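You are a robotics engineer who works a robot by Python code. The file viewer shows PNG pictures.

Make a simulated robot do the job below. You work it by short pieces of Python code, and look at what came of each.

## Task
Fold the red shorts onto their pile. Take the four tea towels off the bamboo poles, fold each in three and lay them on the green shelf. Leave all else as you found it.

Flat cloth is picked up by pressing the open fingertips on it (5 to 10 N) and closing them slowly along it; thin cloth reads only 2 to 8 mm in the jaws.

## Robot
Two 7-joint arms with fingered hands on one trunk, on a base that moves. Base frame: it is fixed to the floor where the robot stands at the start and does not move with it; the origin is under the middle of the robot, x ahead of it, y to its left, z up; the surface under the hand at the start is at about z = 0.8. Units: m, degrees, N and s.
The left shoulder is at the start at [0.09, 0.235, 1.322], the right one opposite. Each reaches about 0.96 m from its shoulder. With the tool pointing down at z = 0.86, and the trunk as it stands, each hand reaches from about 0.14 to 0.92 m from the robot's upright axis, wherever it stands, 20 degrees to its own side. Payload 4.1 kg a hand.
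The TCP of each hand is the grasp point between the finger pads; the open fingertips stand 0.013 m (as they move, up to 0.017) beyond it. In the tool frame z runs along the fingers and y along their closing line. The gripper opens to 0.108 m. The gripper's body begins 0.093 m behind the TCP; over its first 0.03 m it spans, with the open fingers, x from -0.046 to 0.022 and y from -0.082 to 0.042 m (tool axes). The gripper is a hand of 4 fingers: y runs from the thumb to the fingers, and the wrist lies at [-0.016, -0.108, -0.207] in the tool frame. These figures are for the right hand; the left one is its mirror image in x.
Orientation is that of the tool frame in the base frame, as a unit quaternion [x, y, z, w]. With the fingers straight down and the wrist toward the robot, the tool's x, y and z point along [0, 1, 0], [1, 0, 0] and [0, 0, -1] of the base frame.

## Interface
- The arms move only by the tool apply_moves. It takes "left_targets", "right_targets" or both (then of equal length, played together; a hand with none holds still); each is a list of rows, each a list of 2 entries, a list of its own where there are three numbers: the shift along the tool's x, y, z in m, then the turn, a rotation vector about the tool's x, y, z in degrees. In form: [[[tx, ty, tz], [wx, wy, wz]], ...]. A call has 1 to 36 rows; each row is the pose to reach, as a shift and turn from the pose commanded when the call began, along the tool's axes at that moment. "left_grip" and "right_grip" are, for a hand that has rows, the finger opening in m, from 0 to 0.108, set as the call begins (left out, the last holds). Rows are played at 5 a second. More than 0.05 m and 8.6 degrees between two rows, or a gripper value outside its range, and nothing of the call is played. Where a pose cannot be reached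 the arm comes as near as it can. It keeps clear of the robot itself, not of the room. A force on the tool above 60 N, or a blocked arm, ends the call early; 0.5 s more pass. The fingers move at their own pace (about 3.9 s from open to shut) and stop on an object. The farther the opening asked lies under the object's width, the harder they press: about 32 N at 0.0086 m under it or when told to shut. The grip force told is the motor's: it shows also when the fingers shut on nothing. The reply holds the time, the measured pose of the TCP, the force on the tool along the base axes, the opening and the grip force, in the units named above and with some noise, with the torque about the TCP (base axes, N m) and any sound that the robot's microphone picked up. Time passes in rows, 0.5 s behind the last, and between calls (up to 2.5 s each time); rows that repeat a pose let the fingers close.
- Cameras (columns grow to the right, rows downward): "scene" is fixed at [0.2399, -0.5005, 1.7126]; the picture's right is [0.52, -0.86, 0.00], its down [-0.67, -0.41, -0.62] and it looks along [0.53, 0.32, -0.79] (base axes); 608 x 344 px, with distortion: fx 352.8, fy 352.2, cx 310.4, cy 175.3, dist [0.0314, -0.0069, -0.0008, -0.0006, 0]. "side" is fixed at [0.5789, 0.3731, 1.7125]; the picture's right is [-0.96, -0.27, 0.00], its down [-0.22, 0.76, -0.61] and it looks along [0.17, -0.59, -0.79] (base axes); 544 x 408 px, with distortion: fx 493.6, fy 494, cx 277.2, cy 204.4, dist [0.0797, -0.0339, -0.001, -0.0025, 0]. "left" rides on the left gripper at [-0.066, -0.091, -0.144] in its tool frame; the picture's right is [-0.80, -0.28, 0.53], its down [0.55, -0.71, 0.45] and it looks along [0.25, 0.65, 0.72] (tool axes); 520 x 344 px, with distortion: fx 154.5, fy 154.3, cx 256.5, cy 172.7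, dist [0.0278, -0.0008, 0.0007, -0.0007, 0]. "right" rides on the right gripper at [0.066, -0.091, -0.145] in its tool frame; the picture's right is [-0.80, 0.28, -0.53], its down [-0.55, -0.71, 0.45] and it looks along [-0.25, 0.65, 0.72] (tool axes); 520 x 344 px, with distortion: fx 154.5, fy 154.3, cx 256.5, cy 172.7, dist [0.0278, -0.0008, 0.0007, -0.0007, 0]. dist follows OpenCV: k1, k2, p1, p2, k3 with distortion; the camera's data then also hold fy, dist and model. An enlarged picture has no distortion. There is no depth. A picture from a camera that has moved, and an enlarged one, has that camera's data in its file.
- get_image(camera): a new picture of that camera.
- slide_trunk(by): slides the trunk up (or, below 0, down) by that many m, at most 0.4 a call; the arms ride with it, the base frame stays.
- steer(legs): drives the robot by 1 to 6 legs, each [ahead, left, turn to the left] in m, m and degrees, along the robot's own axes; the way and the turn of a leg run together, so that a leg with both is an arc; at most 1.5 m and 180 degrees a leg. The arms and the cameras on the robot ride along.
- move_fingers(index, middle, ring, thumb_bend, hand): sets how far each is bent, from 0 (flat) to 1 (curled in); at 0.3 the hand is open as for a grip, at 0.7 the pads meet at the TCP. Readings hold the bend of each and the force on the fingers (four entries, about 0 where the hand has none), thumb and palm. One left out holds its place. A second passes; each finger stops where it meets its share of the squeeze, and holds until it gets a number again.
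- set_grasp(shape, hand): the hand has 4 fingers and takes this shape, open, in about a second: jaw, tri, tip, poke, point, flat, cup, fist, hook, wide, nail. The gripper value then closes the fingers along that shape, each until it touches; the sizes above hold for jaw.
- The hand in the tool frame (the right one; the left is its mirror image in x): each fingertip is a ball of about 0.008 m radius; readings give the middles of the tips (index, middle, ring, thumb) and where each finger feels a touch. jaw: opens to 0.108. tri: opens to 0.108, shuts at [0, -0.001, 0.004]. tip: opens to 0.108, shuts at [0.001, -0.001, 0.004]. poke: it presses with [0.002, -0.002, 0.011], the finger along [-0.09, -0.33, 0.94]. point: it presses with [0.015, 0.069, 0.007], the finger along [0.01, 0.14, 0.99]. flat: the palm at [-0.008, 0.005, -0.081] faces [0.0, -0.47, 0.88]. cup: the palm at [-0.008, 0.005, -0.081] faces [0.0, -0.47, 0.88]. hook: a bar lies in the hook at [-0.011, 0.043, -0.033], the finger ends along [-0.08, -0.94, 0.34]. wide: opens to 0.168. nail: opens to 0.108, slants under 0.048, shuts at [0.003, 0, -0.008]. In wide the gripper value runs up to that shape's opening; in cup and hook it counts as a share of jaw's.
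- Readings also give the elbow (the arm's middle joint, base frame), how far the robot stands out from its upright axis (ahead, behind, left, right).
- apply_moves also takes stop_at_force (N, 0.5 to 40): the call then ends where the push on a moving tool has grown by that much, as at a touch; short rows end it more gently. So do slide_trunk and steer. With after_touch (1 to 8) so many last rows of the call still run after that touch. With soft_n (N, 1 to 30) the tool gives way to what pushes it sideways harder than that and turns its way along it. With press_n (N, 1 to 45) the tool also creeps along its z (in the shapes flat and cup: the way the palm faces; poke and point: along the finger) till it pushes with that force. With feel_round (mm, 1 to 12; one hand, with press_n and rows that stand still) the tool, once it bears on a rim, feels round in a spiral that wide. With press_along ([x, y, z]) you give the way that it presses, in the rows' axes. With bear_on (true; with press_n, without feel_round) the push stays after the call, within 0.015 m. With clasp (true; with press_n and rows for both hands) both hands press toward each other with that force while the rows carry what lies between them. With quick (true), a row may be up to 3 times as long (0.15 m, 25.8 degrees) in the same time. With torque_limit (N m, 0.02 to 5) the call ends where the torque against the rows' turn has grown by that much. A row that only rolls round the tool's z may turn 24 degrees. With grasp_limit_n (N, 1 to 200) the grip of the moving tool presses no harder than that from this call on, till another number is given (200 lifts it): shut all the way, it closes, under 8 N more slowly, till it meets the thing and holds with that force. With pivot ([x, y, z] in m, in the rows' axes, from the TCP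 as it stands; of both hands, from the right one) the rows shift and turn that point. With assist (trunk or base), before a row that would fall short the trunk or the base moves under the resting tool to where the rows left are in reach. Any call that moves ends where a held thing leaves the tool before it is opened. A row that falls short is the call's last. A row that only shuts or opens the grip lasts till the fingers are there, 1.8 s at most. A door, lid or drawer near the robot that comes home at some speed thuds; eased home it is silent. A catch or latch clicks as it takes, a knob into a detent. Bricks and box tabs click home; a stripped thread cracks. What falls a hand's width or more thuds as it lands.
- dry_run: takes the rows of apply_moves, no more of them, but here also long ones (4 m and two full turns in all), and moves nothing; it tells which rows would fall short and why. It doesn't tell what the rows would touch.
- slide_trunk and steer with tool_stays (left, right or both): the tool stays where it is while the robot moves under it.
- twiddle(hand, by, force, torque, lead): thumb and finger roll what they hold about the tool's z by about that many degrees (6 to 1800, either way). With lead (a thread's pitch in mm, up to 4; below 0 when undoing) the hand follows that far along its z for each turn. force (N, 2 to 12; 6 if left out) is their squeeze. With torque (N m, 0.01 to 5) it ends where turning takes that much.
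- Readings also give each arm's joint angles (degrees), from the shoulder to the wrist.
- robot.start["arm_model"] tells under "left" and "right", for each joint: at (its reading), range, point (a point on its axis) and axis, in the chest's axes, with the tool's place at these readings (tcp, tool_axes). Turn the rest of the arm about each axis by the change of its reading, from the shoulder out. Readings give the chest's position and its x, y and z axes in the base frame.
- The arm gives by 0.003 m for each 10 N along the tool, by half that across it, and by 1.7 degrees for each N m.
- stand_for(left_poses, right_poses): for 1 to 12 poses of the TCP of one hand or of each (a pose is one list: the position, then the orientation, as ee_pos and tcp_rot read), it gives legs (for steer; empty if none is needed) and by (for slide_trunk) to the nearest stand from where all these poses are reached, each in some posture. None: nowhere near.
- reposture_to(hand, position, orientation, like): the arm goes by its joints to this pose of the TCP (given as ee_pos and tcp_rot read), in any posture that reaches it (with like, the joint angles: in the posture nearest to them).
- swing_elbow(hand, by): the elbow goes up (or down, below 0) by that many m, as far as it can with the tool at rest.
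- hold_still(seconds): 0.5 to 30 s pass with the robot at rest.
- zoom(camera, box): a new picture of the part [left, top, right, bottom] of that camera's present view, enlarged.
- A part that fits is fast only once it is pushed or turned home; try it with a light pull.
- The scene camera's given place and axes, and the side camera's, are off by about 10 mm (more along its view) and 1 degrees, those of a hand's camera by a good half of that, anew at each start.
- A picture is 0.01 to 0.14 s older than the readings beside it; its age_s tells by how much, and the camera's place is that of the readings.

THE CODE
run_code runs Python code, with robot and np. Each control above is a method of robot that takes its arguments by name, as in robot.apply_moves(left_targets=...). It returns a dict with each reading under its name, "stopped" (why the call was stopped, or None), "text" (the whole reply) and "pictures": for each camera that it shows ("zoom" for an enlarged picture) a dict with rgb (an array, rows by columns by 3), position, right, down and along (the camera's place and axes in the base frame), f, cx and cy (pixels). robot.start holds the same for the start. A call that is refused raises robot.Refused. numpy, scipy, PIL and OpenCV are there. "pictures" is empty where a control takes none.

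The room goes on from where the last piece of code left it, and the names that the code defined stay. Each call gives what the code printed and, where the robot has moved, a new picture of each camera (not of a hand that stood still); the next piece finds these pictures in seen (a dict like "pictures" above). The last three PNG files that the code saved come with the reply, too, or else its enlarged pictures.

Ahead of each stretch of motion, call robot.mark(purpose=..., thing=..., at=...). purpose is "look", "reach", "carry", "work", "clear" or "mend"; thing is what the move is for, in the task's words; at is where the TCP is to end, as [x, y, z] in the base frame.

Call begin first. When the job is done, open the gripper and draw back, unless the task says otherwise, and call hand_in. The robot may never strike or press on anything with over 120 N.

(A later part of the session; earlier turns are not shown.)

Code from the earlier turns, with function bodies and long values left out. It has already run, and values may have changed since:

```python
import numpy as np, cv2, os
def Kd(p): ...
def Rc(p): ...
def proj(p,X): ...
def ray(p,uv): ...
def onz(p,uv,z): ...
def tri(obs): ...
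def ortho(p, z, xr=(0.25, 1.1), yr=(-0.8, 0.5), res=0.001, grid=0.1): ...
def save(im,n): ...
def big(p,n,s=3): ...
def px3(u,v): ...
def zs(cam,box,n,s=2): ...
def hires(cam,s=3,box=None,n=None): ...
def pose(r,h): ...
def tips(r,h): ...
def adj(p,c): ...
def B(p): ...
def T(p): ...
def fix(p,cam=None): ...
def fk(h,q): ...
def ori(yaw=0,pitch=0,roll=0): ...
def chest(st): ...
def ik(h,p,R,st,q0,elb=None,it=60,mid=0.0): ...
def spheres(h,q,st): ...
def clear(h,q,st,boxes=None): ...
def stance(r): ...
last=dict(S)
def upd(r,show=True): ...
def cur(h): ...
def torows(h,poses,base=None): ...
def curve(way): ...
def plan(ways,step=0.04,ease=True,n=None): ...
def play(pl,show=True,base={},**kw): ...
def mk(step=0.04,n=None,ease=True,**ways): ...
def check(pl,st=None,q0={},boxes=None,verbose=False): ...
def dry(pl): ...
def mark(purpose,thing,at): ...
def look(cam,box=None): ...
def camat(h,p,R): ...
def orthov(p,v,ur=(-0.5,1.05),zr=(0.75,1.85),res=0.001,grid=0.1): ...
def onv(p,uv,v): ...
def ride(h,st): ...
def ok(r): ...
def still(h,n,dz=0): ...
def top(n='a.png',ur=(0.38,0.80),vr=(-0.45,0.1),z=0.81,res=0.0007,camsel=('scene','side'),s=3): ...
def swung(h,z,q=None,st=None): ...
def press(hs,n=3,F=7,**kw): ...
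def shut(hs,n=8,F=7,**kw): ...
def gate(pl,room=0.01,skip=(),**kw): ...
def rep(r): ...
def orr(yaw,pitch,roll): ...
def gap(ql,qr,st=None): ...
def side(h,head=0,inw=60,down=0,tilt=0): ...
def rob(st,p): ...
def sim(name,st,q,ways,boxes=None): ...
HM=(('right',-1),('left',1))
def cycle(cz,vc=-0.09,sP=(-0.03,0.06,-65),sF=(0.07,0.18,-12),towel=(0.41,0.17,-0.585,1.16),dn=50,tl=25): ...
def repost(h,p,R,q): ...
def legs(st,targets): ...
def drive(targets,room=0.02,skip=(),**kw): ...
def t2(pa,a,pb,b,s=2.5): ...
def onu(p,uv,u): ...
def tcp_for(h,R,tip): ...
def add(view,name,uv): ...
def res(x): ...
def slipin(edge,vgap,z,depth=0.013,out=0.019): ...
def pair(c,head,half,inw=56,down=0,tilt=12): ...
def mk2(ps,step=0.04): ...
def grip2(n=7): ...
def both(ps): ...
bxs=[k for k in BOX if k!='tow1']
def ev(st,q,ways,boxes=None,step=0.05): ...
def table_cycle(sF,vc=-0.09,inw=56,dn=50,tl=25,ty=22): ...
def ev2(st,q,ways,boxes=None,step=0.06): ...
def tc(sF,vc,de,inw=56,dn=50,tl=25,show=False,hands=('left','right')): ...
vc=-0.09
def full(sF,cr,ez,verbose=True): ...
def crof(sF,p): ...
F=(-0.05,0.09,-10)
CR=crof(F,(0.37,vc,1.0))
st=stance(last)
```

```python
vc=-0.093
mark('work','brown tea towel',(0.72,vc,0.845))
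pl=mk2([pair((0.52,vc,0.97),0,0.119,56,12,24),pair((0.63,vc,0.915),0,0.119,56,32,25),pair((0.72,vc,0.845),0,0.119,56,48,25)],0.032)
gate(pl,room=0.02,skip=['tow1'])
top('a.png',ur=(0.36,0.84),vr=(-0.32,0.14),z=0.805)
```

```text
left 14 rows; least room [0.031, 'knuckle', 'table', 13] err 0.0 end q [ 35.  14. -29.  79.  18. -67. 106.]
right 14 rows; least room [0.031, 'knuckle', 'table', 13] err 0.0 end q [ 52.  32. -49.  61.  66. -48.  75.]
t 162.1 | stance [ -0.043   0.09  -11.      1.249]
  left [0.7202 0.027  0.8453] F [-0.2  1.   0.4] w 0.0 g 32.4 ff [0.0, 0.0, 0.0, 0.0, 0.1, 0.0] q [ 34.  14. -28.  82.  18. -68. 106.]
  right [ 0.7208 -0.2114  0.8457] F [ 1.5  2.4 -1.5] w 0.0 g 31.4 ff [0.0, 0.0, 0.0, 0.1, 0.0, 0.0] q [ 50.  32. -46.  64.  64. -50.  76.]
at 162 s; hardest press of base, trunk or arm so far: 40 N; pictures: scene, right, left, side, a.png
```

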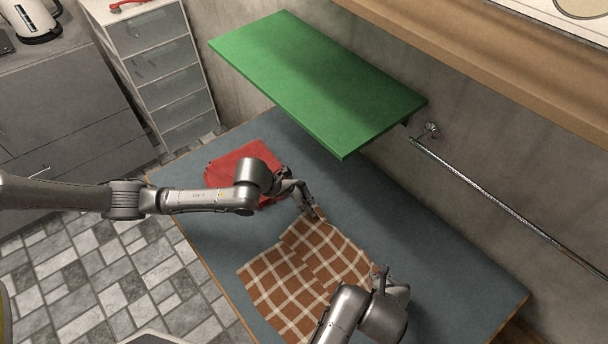

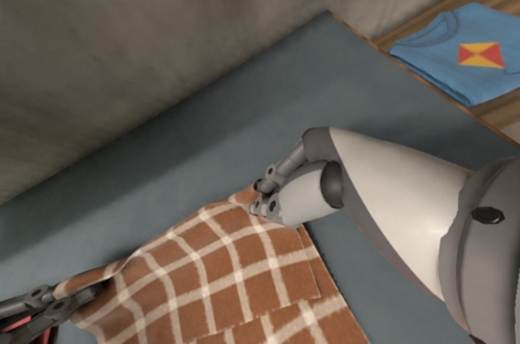

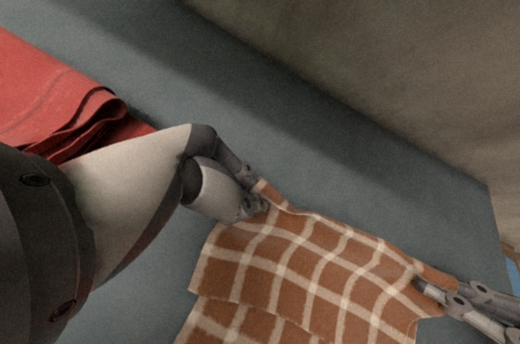

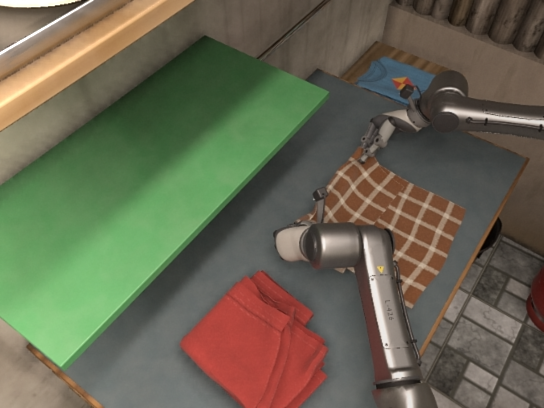

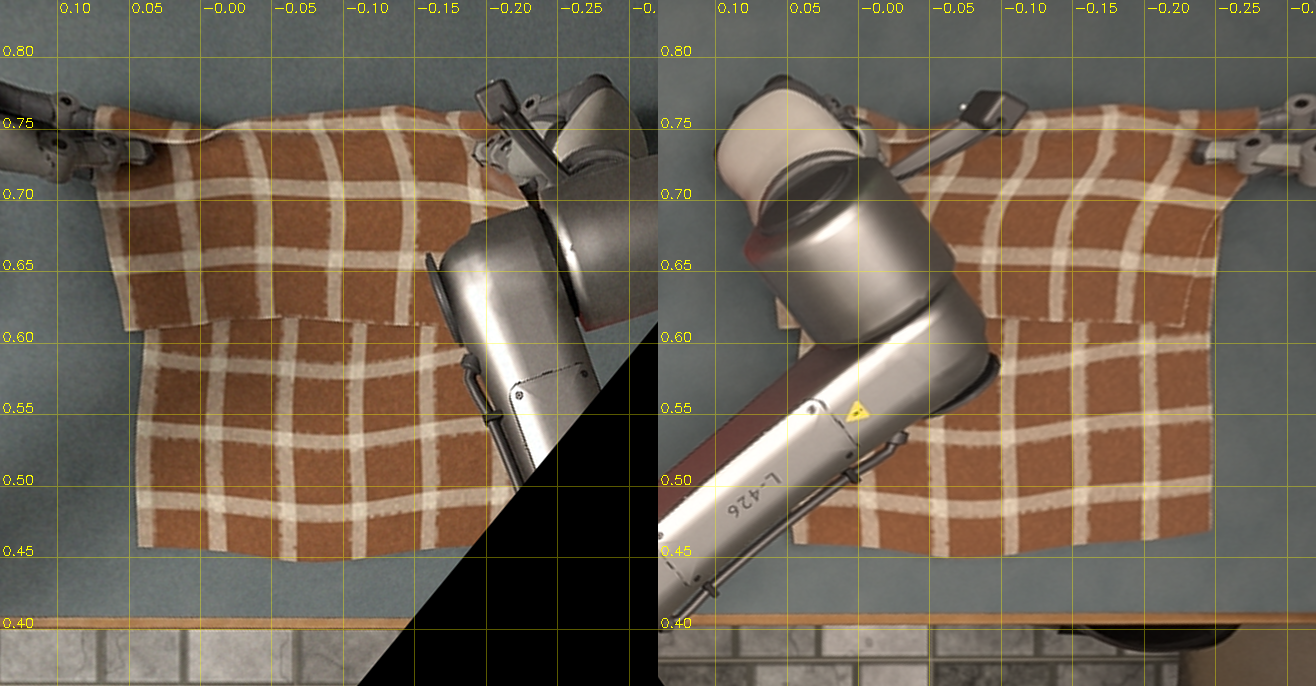

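```python
mark('clear','brown tea towel',(0.715,vc+0.18,0.87))
pl={}
for h,m in HM:
    p,R=cur(h)
    pl[h]=[(p+np.array([du,m*dv,dz]),R) for du,dv,dz in [(0,0.001,-0.001),(0,0.003,-0.002),(0,0.007,-0.002),(0,0.015,-0.001),(-0.001,0.027,0.002),(-0.002,0.040,0.007),(-0.003,0.052,0.016),(-0.004,0.060,0.026)]]
gate(pl,room=0.008,skip=['tow1'],left_grip=0.024,right_grip=0.024)
top('a.png',ur=(0.36,0.84),vr=(-0.32,0.14),z=0.805)
```

```text
right 8 rows; least room [0.03, 'knuckle', 'table', 1] err 0.0 end q [ 52.  36. -44.  61.  71. -52.  68.]
left 8 rows; least room [0.016, 'knuckle', 'pile2', 5] err 0.0 end q [ 32.  20. -25.  89.  23. -72. 103.]
t 164.3 | stance [ -0.043   0.09  -11.      1.249]
  left [0.7163 0.0872 0.8715] F [ 1.   0.4 -1. ] w 0.0268 g 0.0 ff [0.0, 0.0, 0.1, 0.1, 0.0, 0.0] q [ 32.  20. -25.  90.  23. -72. 104.]
  right [ 0.7164 -0.2716  0.8716] F [-0.1  1.7 -1.1] w 0.0243 g 0.1 ff [0.1, 0.1, 0.1, 0.0, 0.0, 0.0] q [ 51.  36. -43.  63.  69. -53.  70.]
at 164 s; hardest press of base, trunk or arm so far: 40 N; pictures: scene, right, left, side, a.png
```

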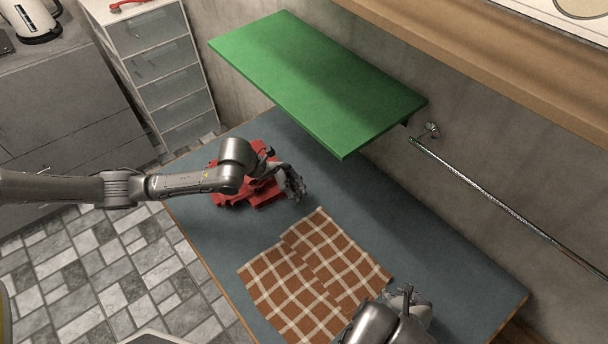

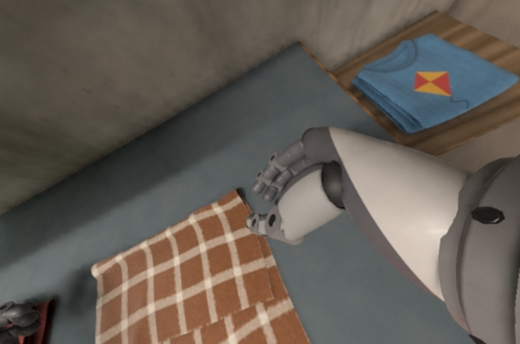

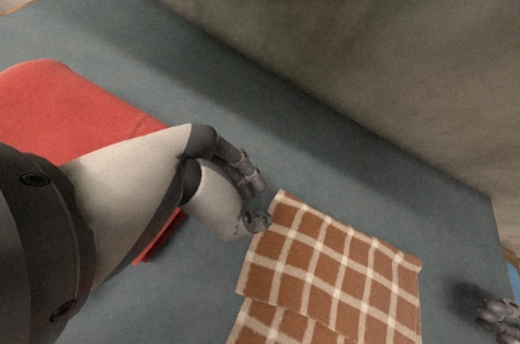

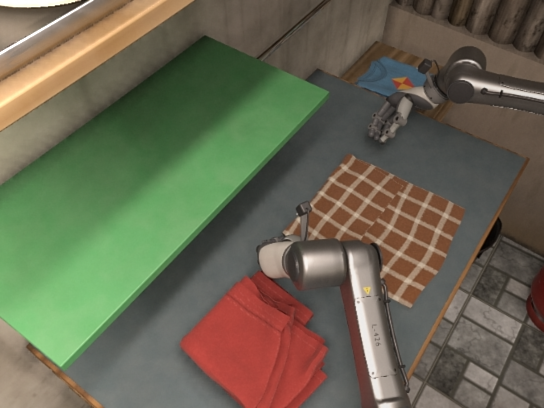

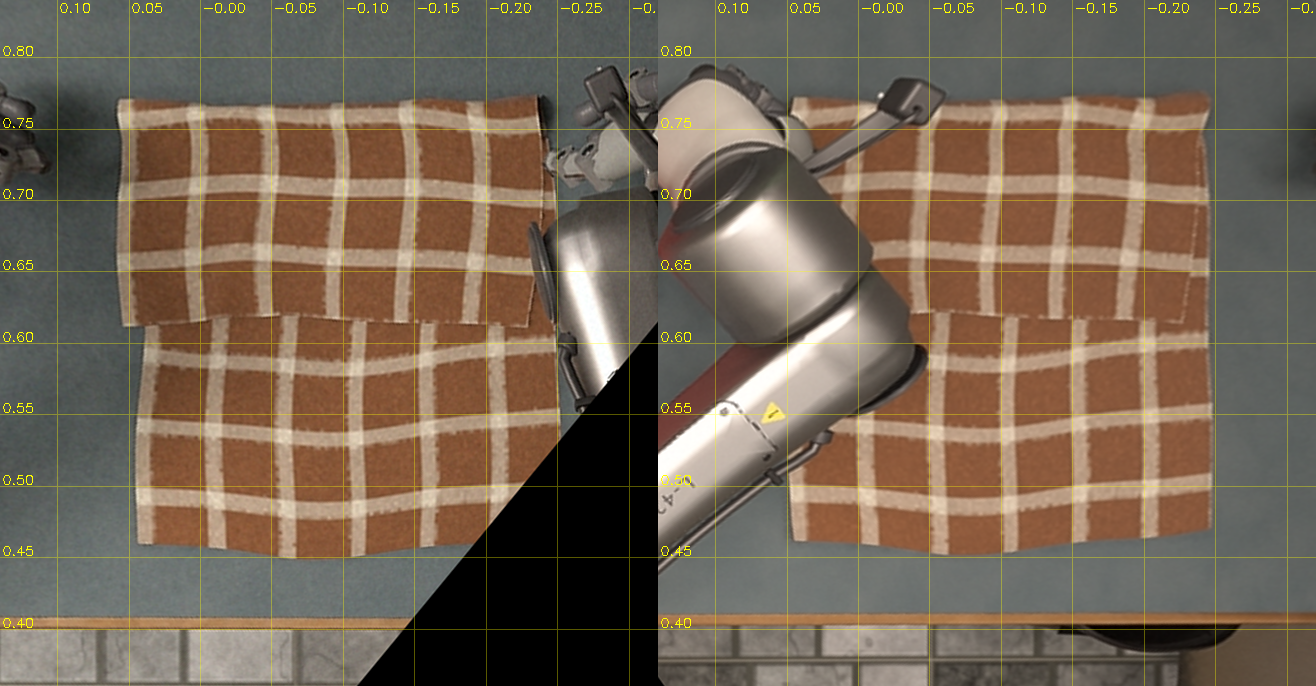

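```python
hem={'left':(0.459,0.017),'right':(0.467,-0.219)}
mark('reach','brown tea towel',(hem['left'][0]+0.016,hem['left'][1],0.82))
W={}
for h,m in HM:
    u,v=hem[h]
    W[h]=[((0.60,v+m*0.04,0.895),ori(0,0,22*m)),((u+0.03,v+m*0.004,0.85),ori(0,2,3*m)),((u+0.016,v,0.821),ori(0,2))]
print(ori(0,0,22).as_matrix().round(2), cur('left')[1].as_matrix().round(2))
pl=mk(step=0.042,**W)
check(pl,boxes=bxs)
```

```text
[[ 0.    1.    0.  ]
 [ 0.93  0.    0.37]
 [ 0.37  0.   -0.93]] [[-0.67  0.73  0.12]
 [ 0.42  0.51 -0.75]
 [-0.61 -0.46 -0.65]]
right 17 rows; least room (np.float64(0.049), 'knuckle', 'table', 16) err 0.0 end q [ 35.  55. -68. 117.  15. -60.  71.]
left 17 rows; least room (np.float64(0.029), 'knuckle', 'pile', 0) err 0.0 end q [  34.   22.  -69.  112.   -0. -100.   88.]
at 164 s; hardest press of base, trunk or arm so far: 40 N; pictures: none, as the robot has not moved
```

```python
W={}
for h,m in HM:
    u,v=hem[h]
    W[h]=[((0.60,v+m*0.04,0.895),ori(-18*m,4,-22*m)),((u+0.03,v+m*0.004,0.85),ori(-2*m,2,-3*m)),((u+0.016,v,0.821),ori(0,2))]
pl=mk(step=0.042,**W)
gate(pl,room=0.015,skip=['tow1'],left_grip=0.038,right_grip=0.038)
for h,m in HM: print(h,T(tips(last,h)).round(3))
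top('a.png',ur=(0.36,0.84),vr=(-0.32,0.14),z=0.805)
```

```text
right 15 rows; least room [0.049, 'knuckle', 'table', 14] err 0.0 end q [ 24.  47. -52. 116.  16. -66.  57.]
left 15 rows; least room [0.028, 'knuckle', 'pile', 0] err 0.0 end q [  29.   19.  -64.  111.   -4. -100.   82.]
t 167.8 | stance [ -0.045   0.09  -11.      1.249]
  left [0.474  0.0165 0.8212] F [2.1 3.2 0.1] w 0.037 g 0.1 ff [0.0, 0.0, 0.0, 0.0, 0.0, 0.0] q [  29.   19.  -64.  112.   -4. -100.   81.]
  right [ 0.4829 -0.2185  0.821 ] F [ 0.  -0.6  0.3] w 0.0376 g 0.0 ff [0.0, 0.0, 0.1, 0.0, 0.0, 0.0] q [ 24.  47. -51. 117.  15. -67.  57.]
right [[ 0.51  -0.211  0.818]
 [ 0.51  -0.229  0.818]
 [ 0.51  -0.246  0.822]
 [ 0.455 -0.22   0.817]]
left [[0.5   0.007 0.818]
 [0.501 0.026 0.818]
 [0.502 0.044 0.822]
 [0.447 0.019 0.818]]
at 168 s; hardest press of base, trunk or arm so far: 40 N; pictures: scene, right, left, side, a.png
```

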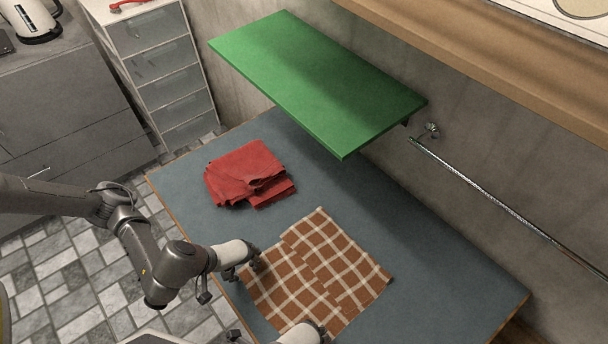

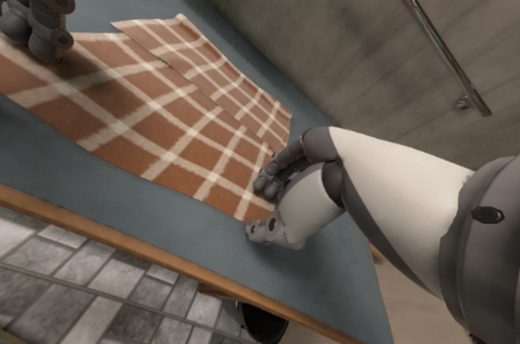

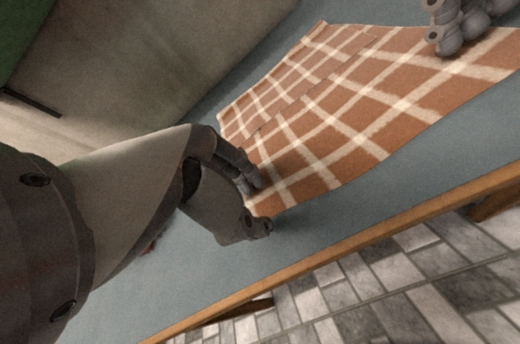

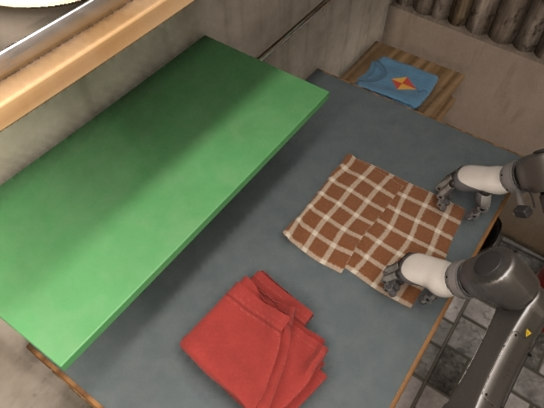

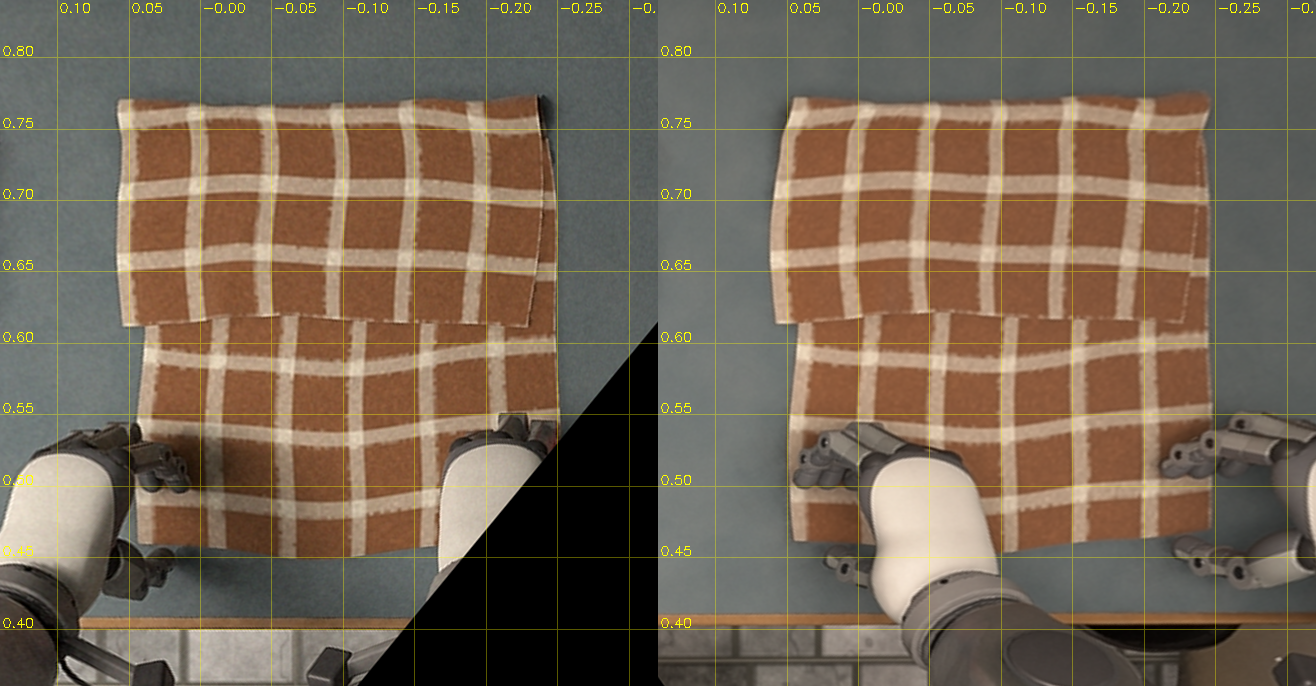

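```python
mark('reach','brown tea towel',(0.474,0.017,0.812))
ok(upd(robot.apply_moves(left_targets=still('',3,0.006),right_targets=still('',3,0.006),press_n=7)))
ok(shut(('left','right'),7))
top('a.png',ur=(0.36,0.84),vr=(-0.32,0.14),z=0.805)
save(np.hstack([cv2.resize(look(h,b)['rgb'],(700,560),interpolation=cv2.INTER_CUBIC) for h,b in(('left',[180,130,340,258]),('right',[180,130,340,258]))]),'b.png')
```

```text
t 168.7 | stance [ -0.047   0.09  -11.      1.249]
  left [0.4741 0.017  0.814 ] F [0.9 3.7 9. ] w 0.0374 g 0.0 ff [0.0, 0.0, 0.0, 0.1, 7.1, 0.0] q [ 29.  19. -64. 111.  -5. -99.  81.]
  right [ 0.4832 -0.2184  0.8145] F [-0.5 -1.8  9.6] w 0.0385 g 0.0 ff [0.1, 0.0, 0.1, 0.0, 9.0, 0.1] q [ 24.  46. -52. 116.  15. -66.  56.]
   ['left_touch: [-, -, -, [-0.0013, -0.0303, 0.0126]]', 'right_touch: [-, -, -, [0.0017, -0.0317, 0.0134]]']
t 171.8 | stance [ -0.047   0.09  -11.      1.249]
  left [0.4741 0.0168 0.8134] F [-2.1  3.2  3.7] w 0.0 g 32.0 ff [0.1, 0.0, 0.0, 0.0, 0.1, 0.0] q [ 29.  19. -64. 111.  -5. -98.  82.]
  right [ 0.4823 -0.2185  0.8141] F [-1.8 -1.9  6.8] w 0.0 g 31.7 ff [0.0, 0.0, 0.1, 0.0, 0.0, 0.0] q [ 24.  46. -52. 116.  15. -66.  56.]
at 175 s; hardest press of base, trunk or arm so far: 40 N; pictures: scene, right, left, side, a.png, b.png
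```

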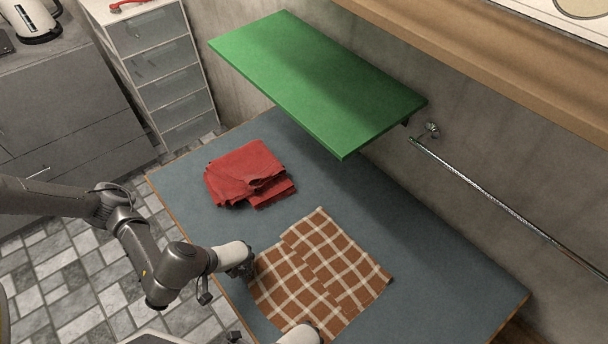

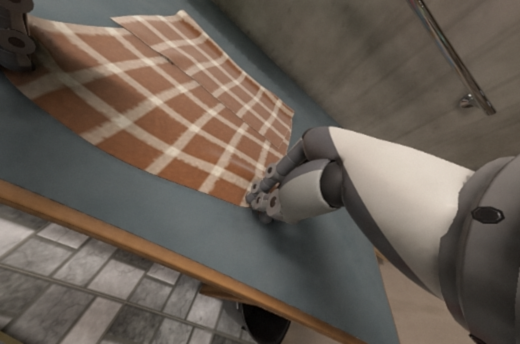

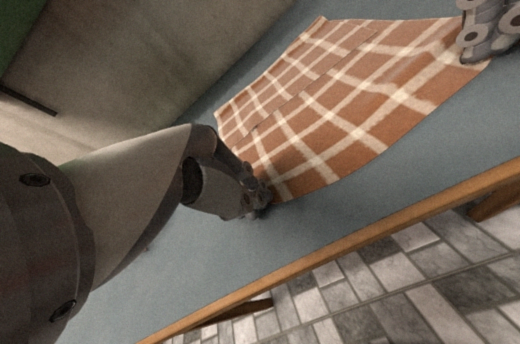

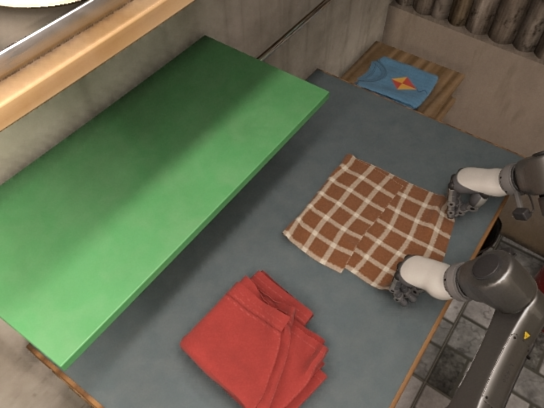

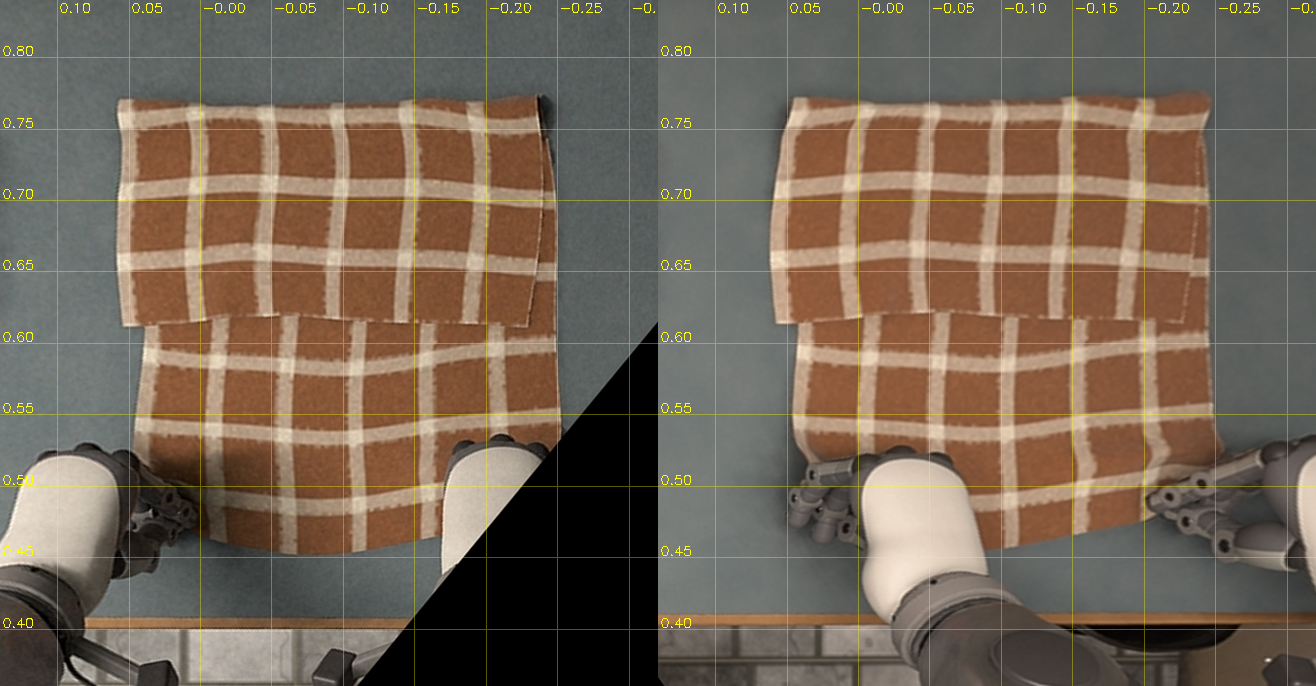

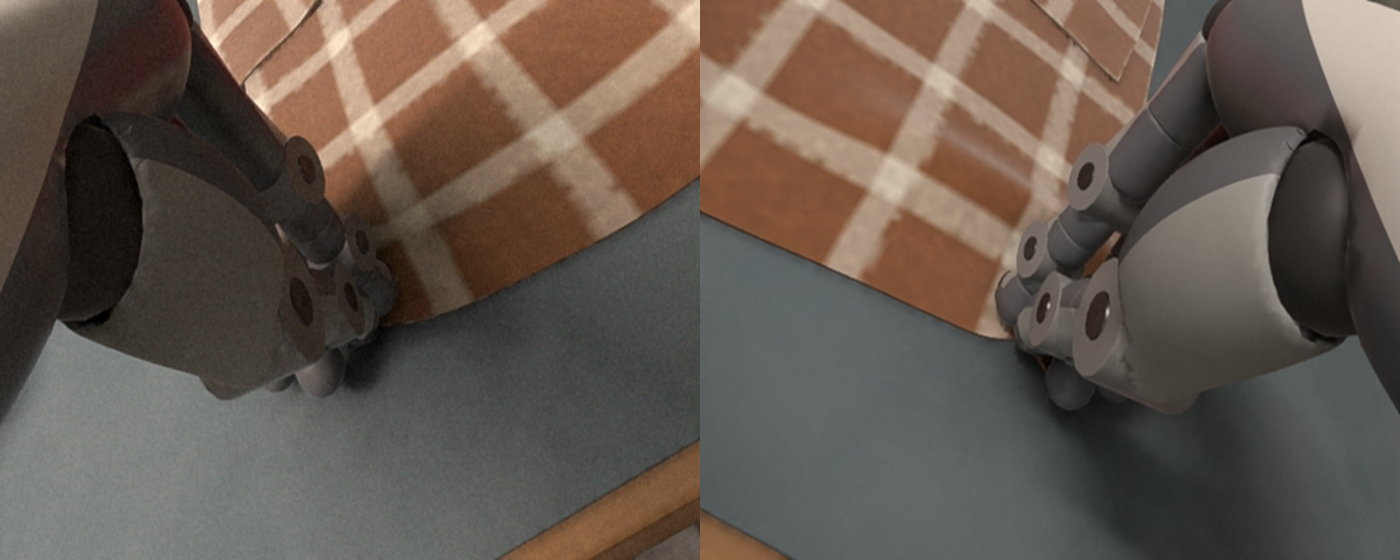

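```python
mark('work','brown tea towel',(0.755,0.02,0.825))
W={}
for h,m in HM:
    p,R=cur(h); W[h]=[(p+np.array([0.006,0,0.02]),R),(p+np.array([0.025,0,0.05]),R)]
gate(mk(step=0.02,**W),room=0.015,skip=['tow1'])
save(np.hstack([cv2.resize(look(h,b)['rgb'],(700,560),interpolation=cv2.INTER_CUBIC) for h,b in(('left',[160,110,380,286]),('right',[140,110,360,286]))]),'b.png')
```

```text
right 5 rows; least room [0.051, 'knuckle', 'table', 0] err 0.0 end q [ 29.  47. -50. 117.  22. -70.  55.]
left 5 rows; least room [0.05, 'knuckle', 'table', 0] err 0.0 end q [  33.   19.  -59.  113.    0. -103.   78.]
t 177.2 | stance [ -0.045   0.09  -11.      1.249]
  left [0.4997 0.0167 0.8623] F [-2.1  0.8  0.8] w 0.0 g 32.0 ff [0.0, 0.0, 0.0, 0.1, 0.0, 0.0] q [  33.   18.  -59.  113.   -1. -103.   78.]
  right [ 0.5082 -0.2186  0.8615] F [-1.2 -1.4 -0.2] w 0.0 g 31.4 ff [0.1, 0.0, 0.0, 0.0, 0.0, 0.1] q [ 29.  47. -49. 118.  21. -71.  55.]
at 178 s; hardest press of base, trunk or arm so far: 40 N; pictures: scene, right, left, side, b.png
```

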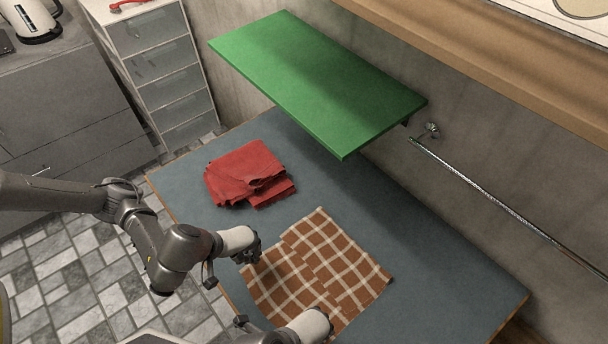

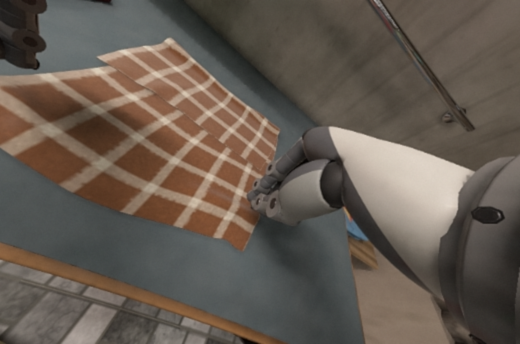

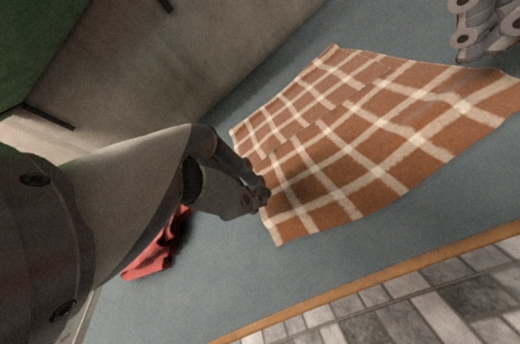

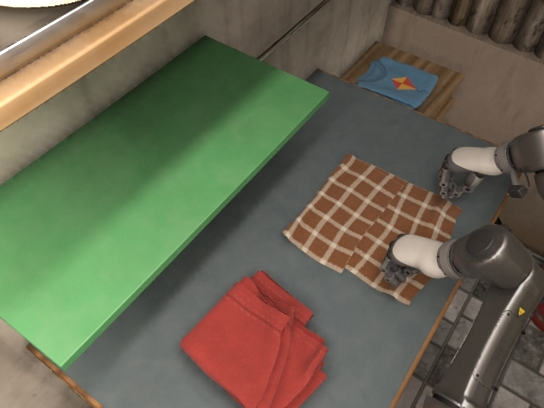

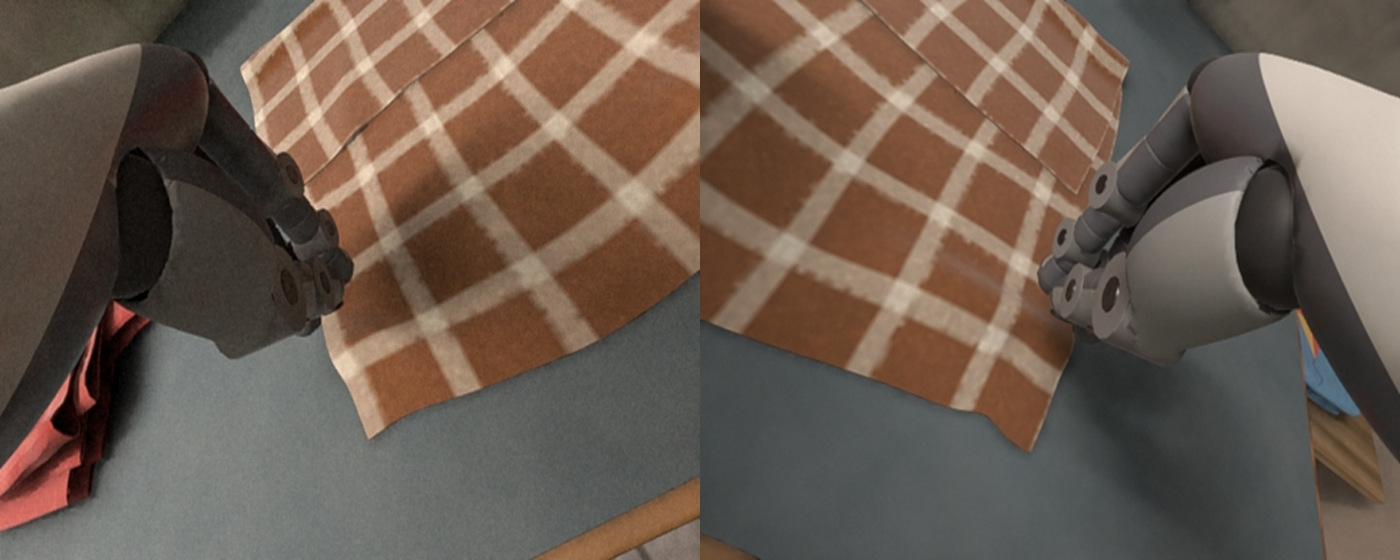

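```python
fe={'left':(0.768,0.022),'right':(0.770,-0.212)}
mark('mend','brown tea towel',(0.757,0.022,0.823))
W={}
for h,m in HM:
    u,v=fe[h]
    W[h]=[((0.63,v,0.875),ori(0,-2)),((u-0.02,v,0.85),ori(0,-5)),((u-0.011,v,0.825),ori(0,-5))]
gate(mk(step=0.042,**W),room=0.015,skip=['tow1'],left_grip=0.038,right_grip=0.038)
for h,m in HM: print(h,T(tips(last,h)).round(3))
top('a.png',ur=(0.36,0.84),vr=(-0.32,0.14),z=0.805)
def hz(n='b.png',bl=[160,110,380,286],br=[140,110,360,286]):
    save(np.hstack([cv2.resize(look(h,b)['rgb'],(750,600),interpolation=cv2.INTER_CUBIC) for h,b in(('left',bl),('right',br))]),n)
hz()
```

```text
right 8 rows; least room [0.049, 'knuckle', 'table', 7] err 0.0 end q [ 63.  17. -56.  39.  50. -49.  25.]
left 8 rows; least room [0.043, 'wrist', 'shelf', 6] err 0.0 end q [ 56.  13. -50.  54.  23. -68.  60.]
t 182.1 | stance [ -0.042   0.09  -11.      1.25 ]
  left [0.7571 0.0231 0.8253] F [2.8 2.5 0.4] w 0.0355 g 0.0 ff [0.1, 0.1, 0.1, 0.1, 0.0, 0.1] q [ 55.  14. -50.  57.  22. -69.  61.]
  right [ 0.7597 -0.2128  0.8242] F [ 0.1 -1.   0. ] w 0.0352 g 0.1 ff [0.1, 0.0, 0.0, 0.0, 0.0, 0.0] q [ 62.  19. -55.  43.  47. -51.  27.]
right [[ 0.786 -0.205  0.818]
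 [ 0.785 -0.223  0.817]
 [ 0.786 -0.241  0.821]
 [ 0.733 -0.214  0.824]]
left [[0.784 0.015 0.819]
 [0.783 0.033 0.818]
 [0.785 0.051 0.822]
 [0.73  0.025 0.824]]
at 182 s; hardest press of base, trunk or arm so far: 40 N; pictures: scene, right, left, side, a.png, b.png
```

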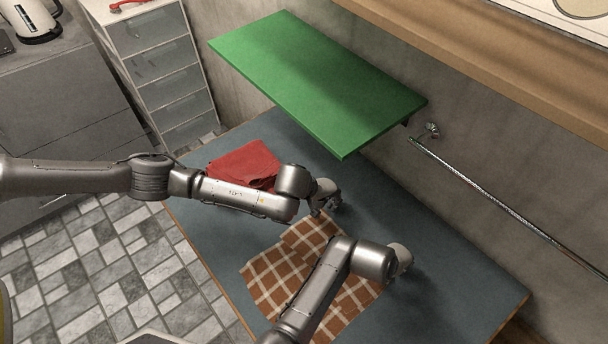

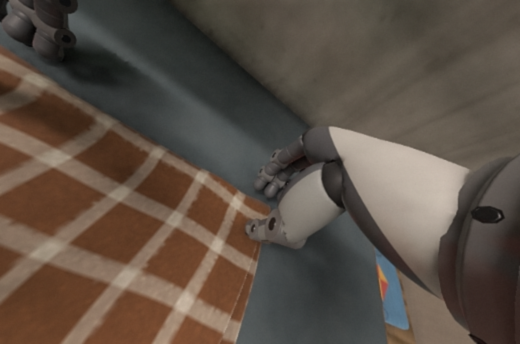

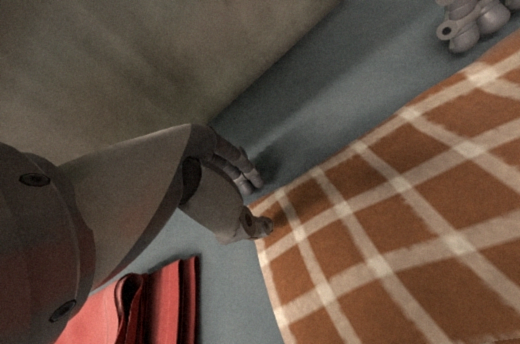

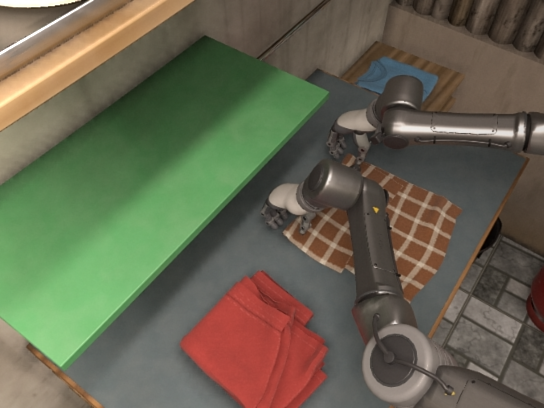

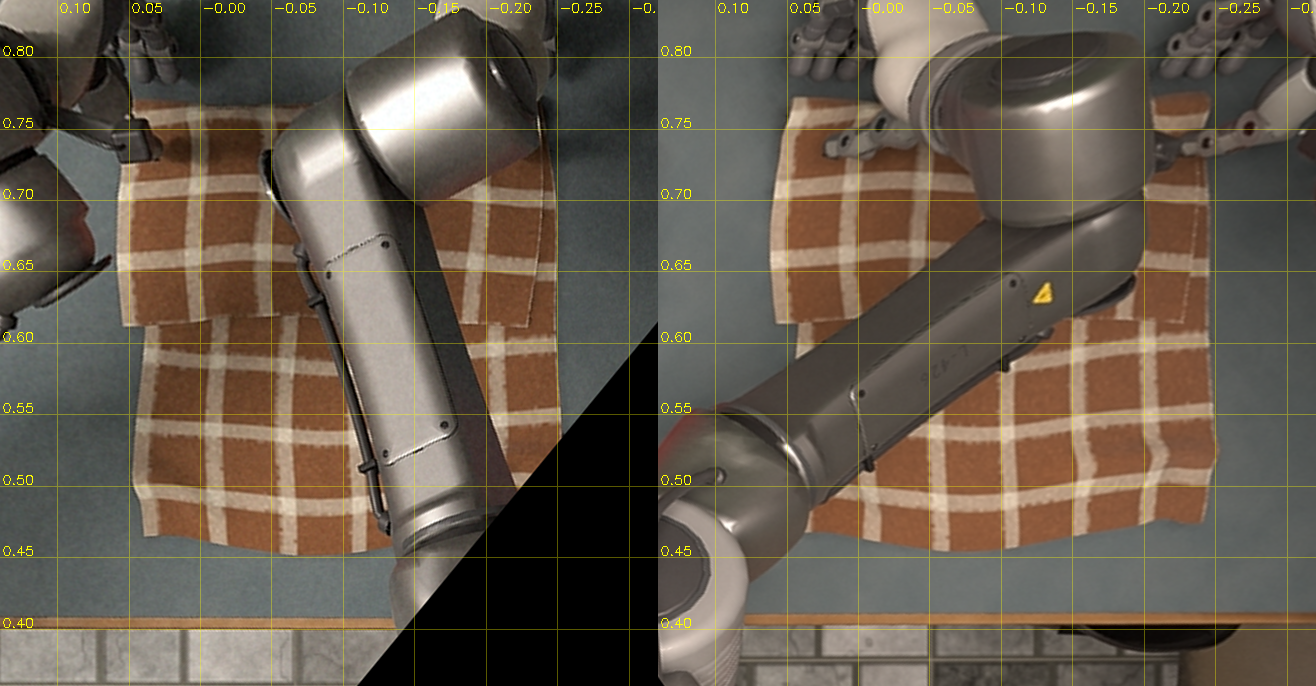

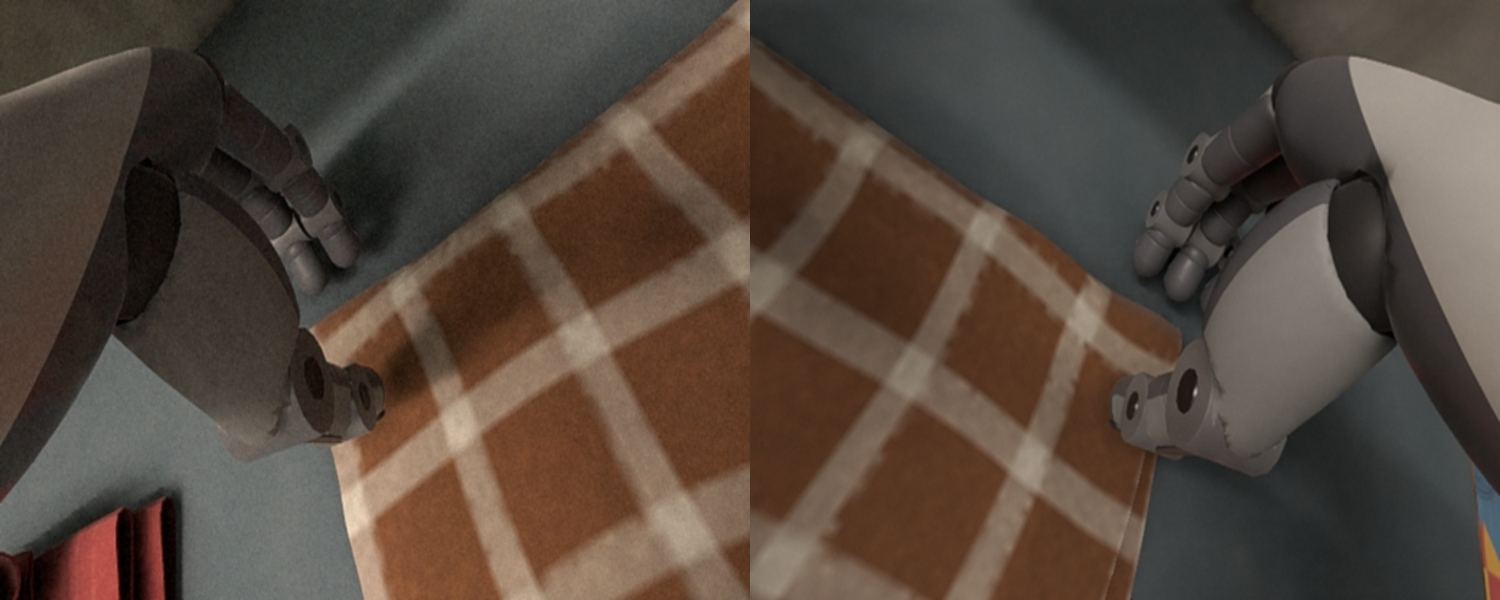

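```python
ok(upd(robot.apply_moves(left_targets=still('',3,0.008),right_targets=still('',3,0.008),press_n=7)))
for h,m in HM: print(h,T(tips(last,h)).round(4))
hz()
```

```text
t 183.2 | stance [ -0.043   0.09  -11.      1.25 ]
  left [0.7561 0.0223 0.8161] F [-0.7  2.2  1.5] w 0.0355 g 0.1 ff [0.1, 0.0, 0.0, 0.0, 0.0, 0.0] q [ 55.  13. -51.  55.  22. -68.  61.]
  right [ 0.7602 -0.2123  0.8143] F [0.7 0.  7.6] w 0.037 g 0.0 ff [5.8, 1.2, 0.0, 0.0, 0.1, 0.0] q [ 61.  18. -55.  41.  47. -49.  26.]
   ['right_touch: [[0.0119, 0.0272, 0.0119], [-0.0144, 0.0244, 0.013], -, -]']
right [[ 0.7864 -0.2044  0.8081]
 [ 0.7857 -0.2227  0.8076]
 [ 0.787  -0.24    0.8117]
 [ 0.7336 -0.2138  0.8139]]
left [[0.7829 0.0138 0.8095]
 [0.7819 0.0325 0.809 ]
 [0.784  0.05   0.8128]
 [0.7294 0.0247 0.815 ]]
at 183 s; hardest press of base, trunk or arm so far: 40 N; pictures: scene, right, left, side, b.png
```

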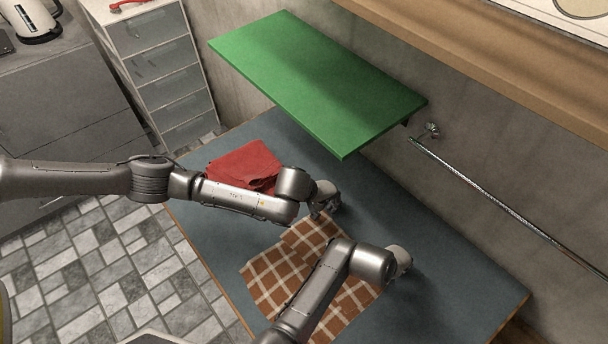

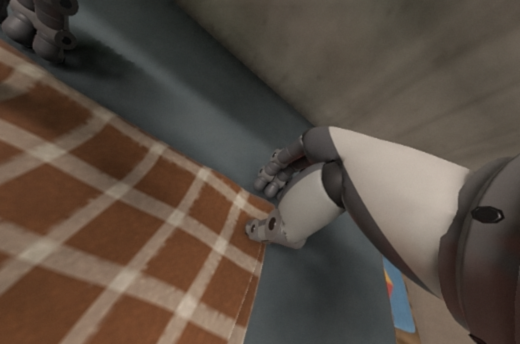

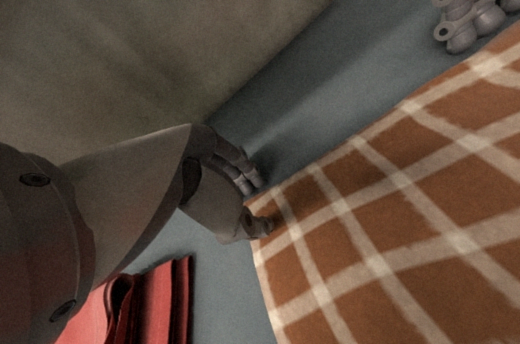

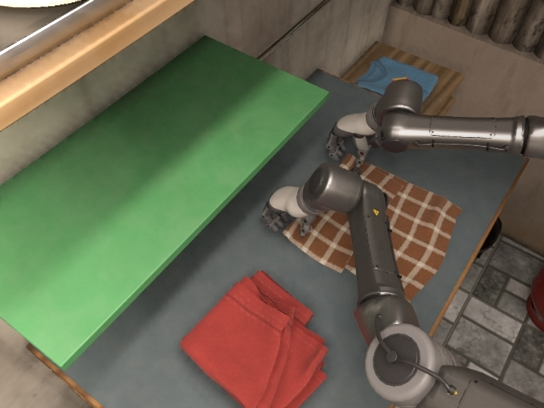

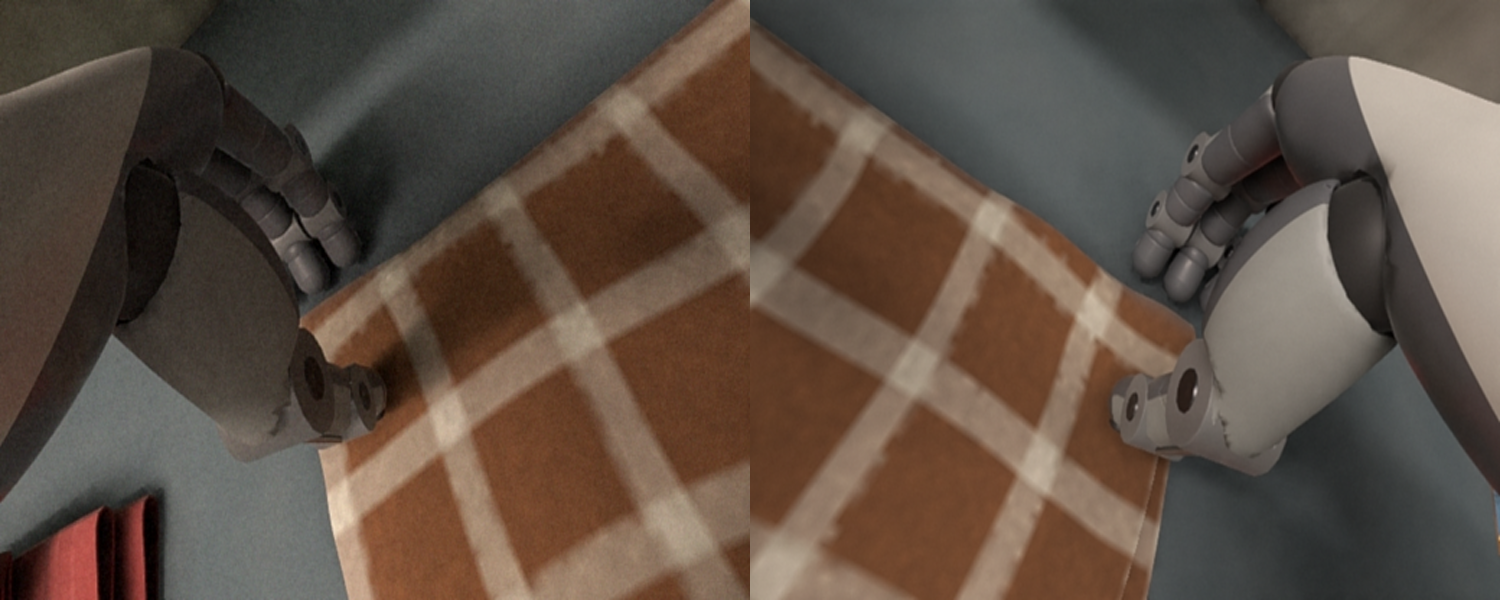

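```python
rows=[[[0,0,0.001],[-1.7,0,0]],[[0,0,0.001],[-3.3,0,0]],[[0,0,0.001],[-3.3,0,0]]]
ok(upd(robot.apply_moves(left_targets=rows,right_targets=rows,press_n=8)))
for h,m in HM: print(h,T(tips(last,h)).round(4))
```

```text
t 184.2 | stance [ -0.044   0.091 -11.      1.25 ]
  left [0.7552 0.0224 0.8143] F [1.4 3.7 6.2] w 0.0367 g 0.2 ff [2.0, 0.4, 0.0, 0.1, 0.1, 0.0] q [ 53.  14. -51.  58.  18. -66.  64.]
  right [ 0.7583 -0.2126  0.8136] F [-0.7 -0.7  6.9] w 0.037 g 0.0 ff [2.5, 0.1, 0.1, 0.0, 0.1, 0.0] q [ 59.  20. -55.  47.  42. -47.  30.]
   ['left_touch: [[-0.0134, 0.027, 0.0127], [0.0137, 0.0254, 0.013], -, -]', 'right_touch: [[0.0133, 0.0269, 0.013], -, -, -]']
right [[ 0.7846 -0.2038  0.8089]
 [ 0.7841 -0.2229  0.8083]
 [ 0.7852 -0.2402  0.8125]
 [ 0.7317 -0.2141  0.8118]]
left [[0.7817 0.0131 0.8101]
 [0.7821 0.0334 0.8101]
 [0.7832 0.0501 0.8126]
 [0.7287 0.0248 0.8116]]
at 184 s; hardest press of base, trunk or arm so far: 40 N; pictures: scene, right, left, side
```

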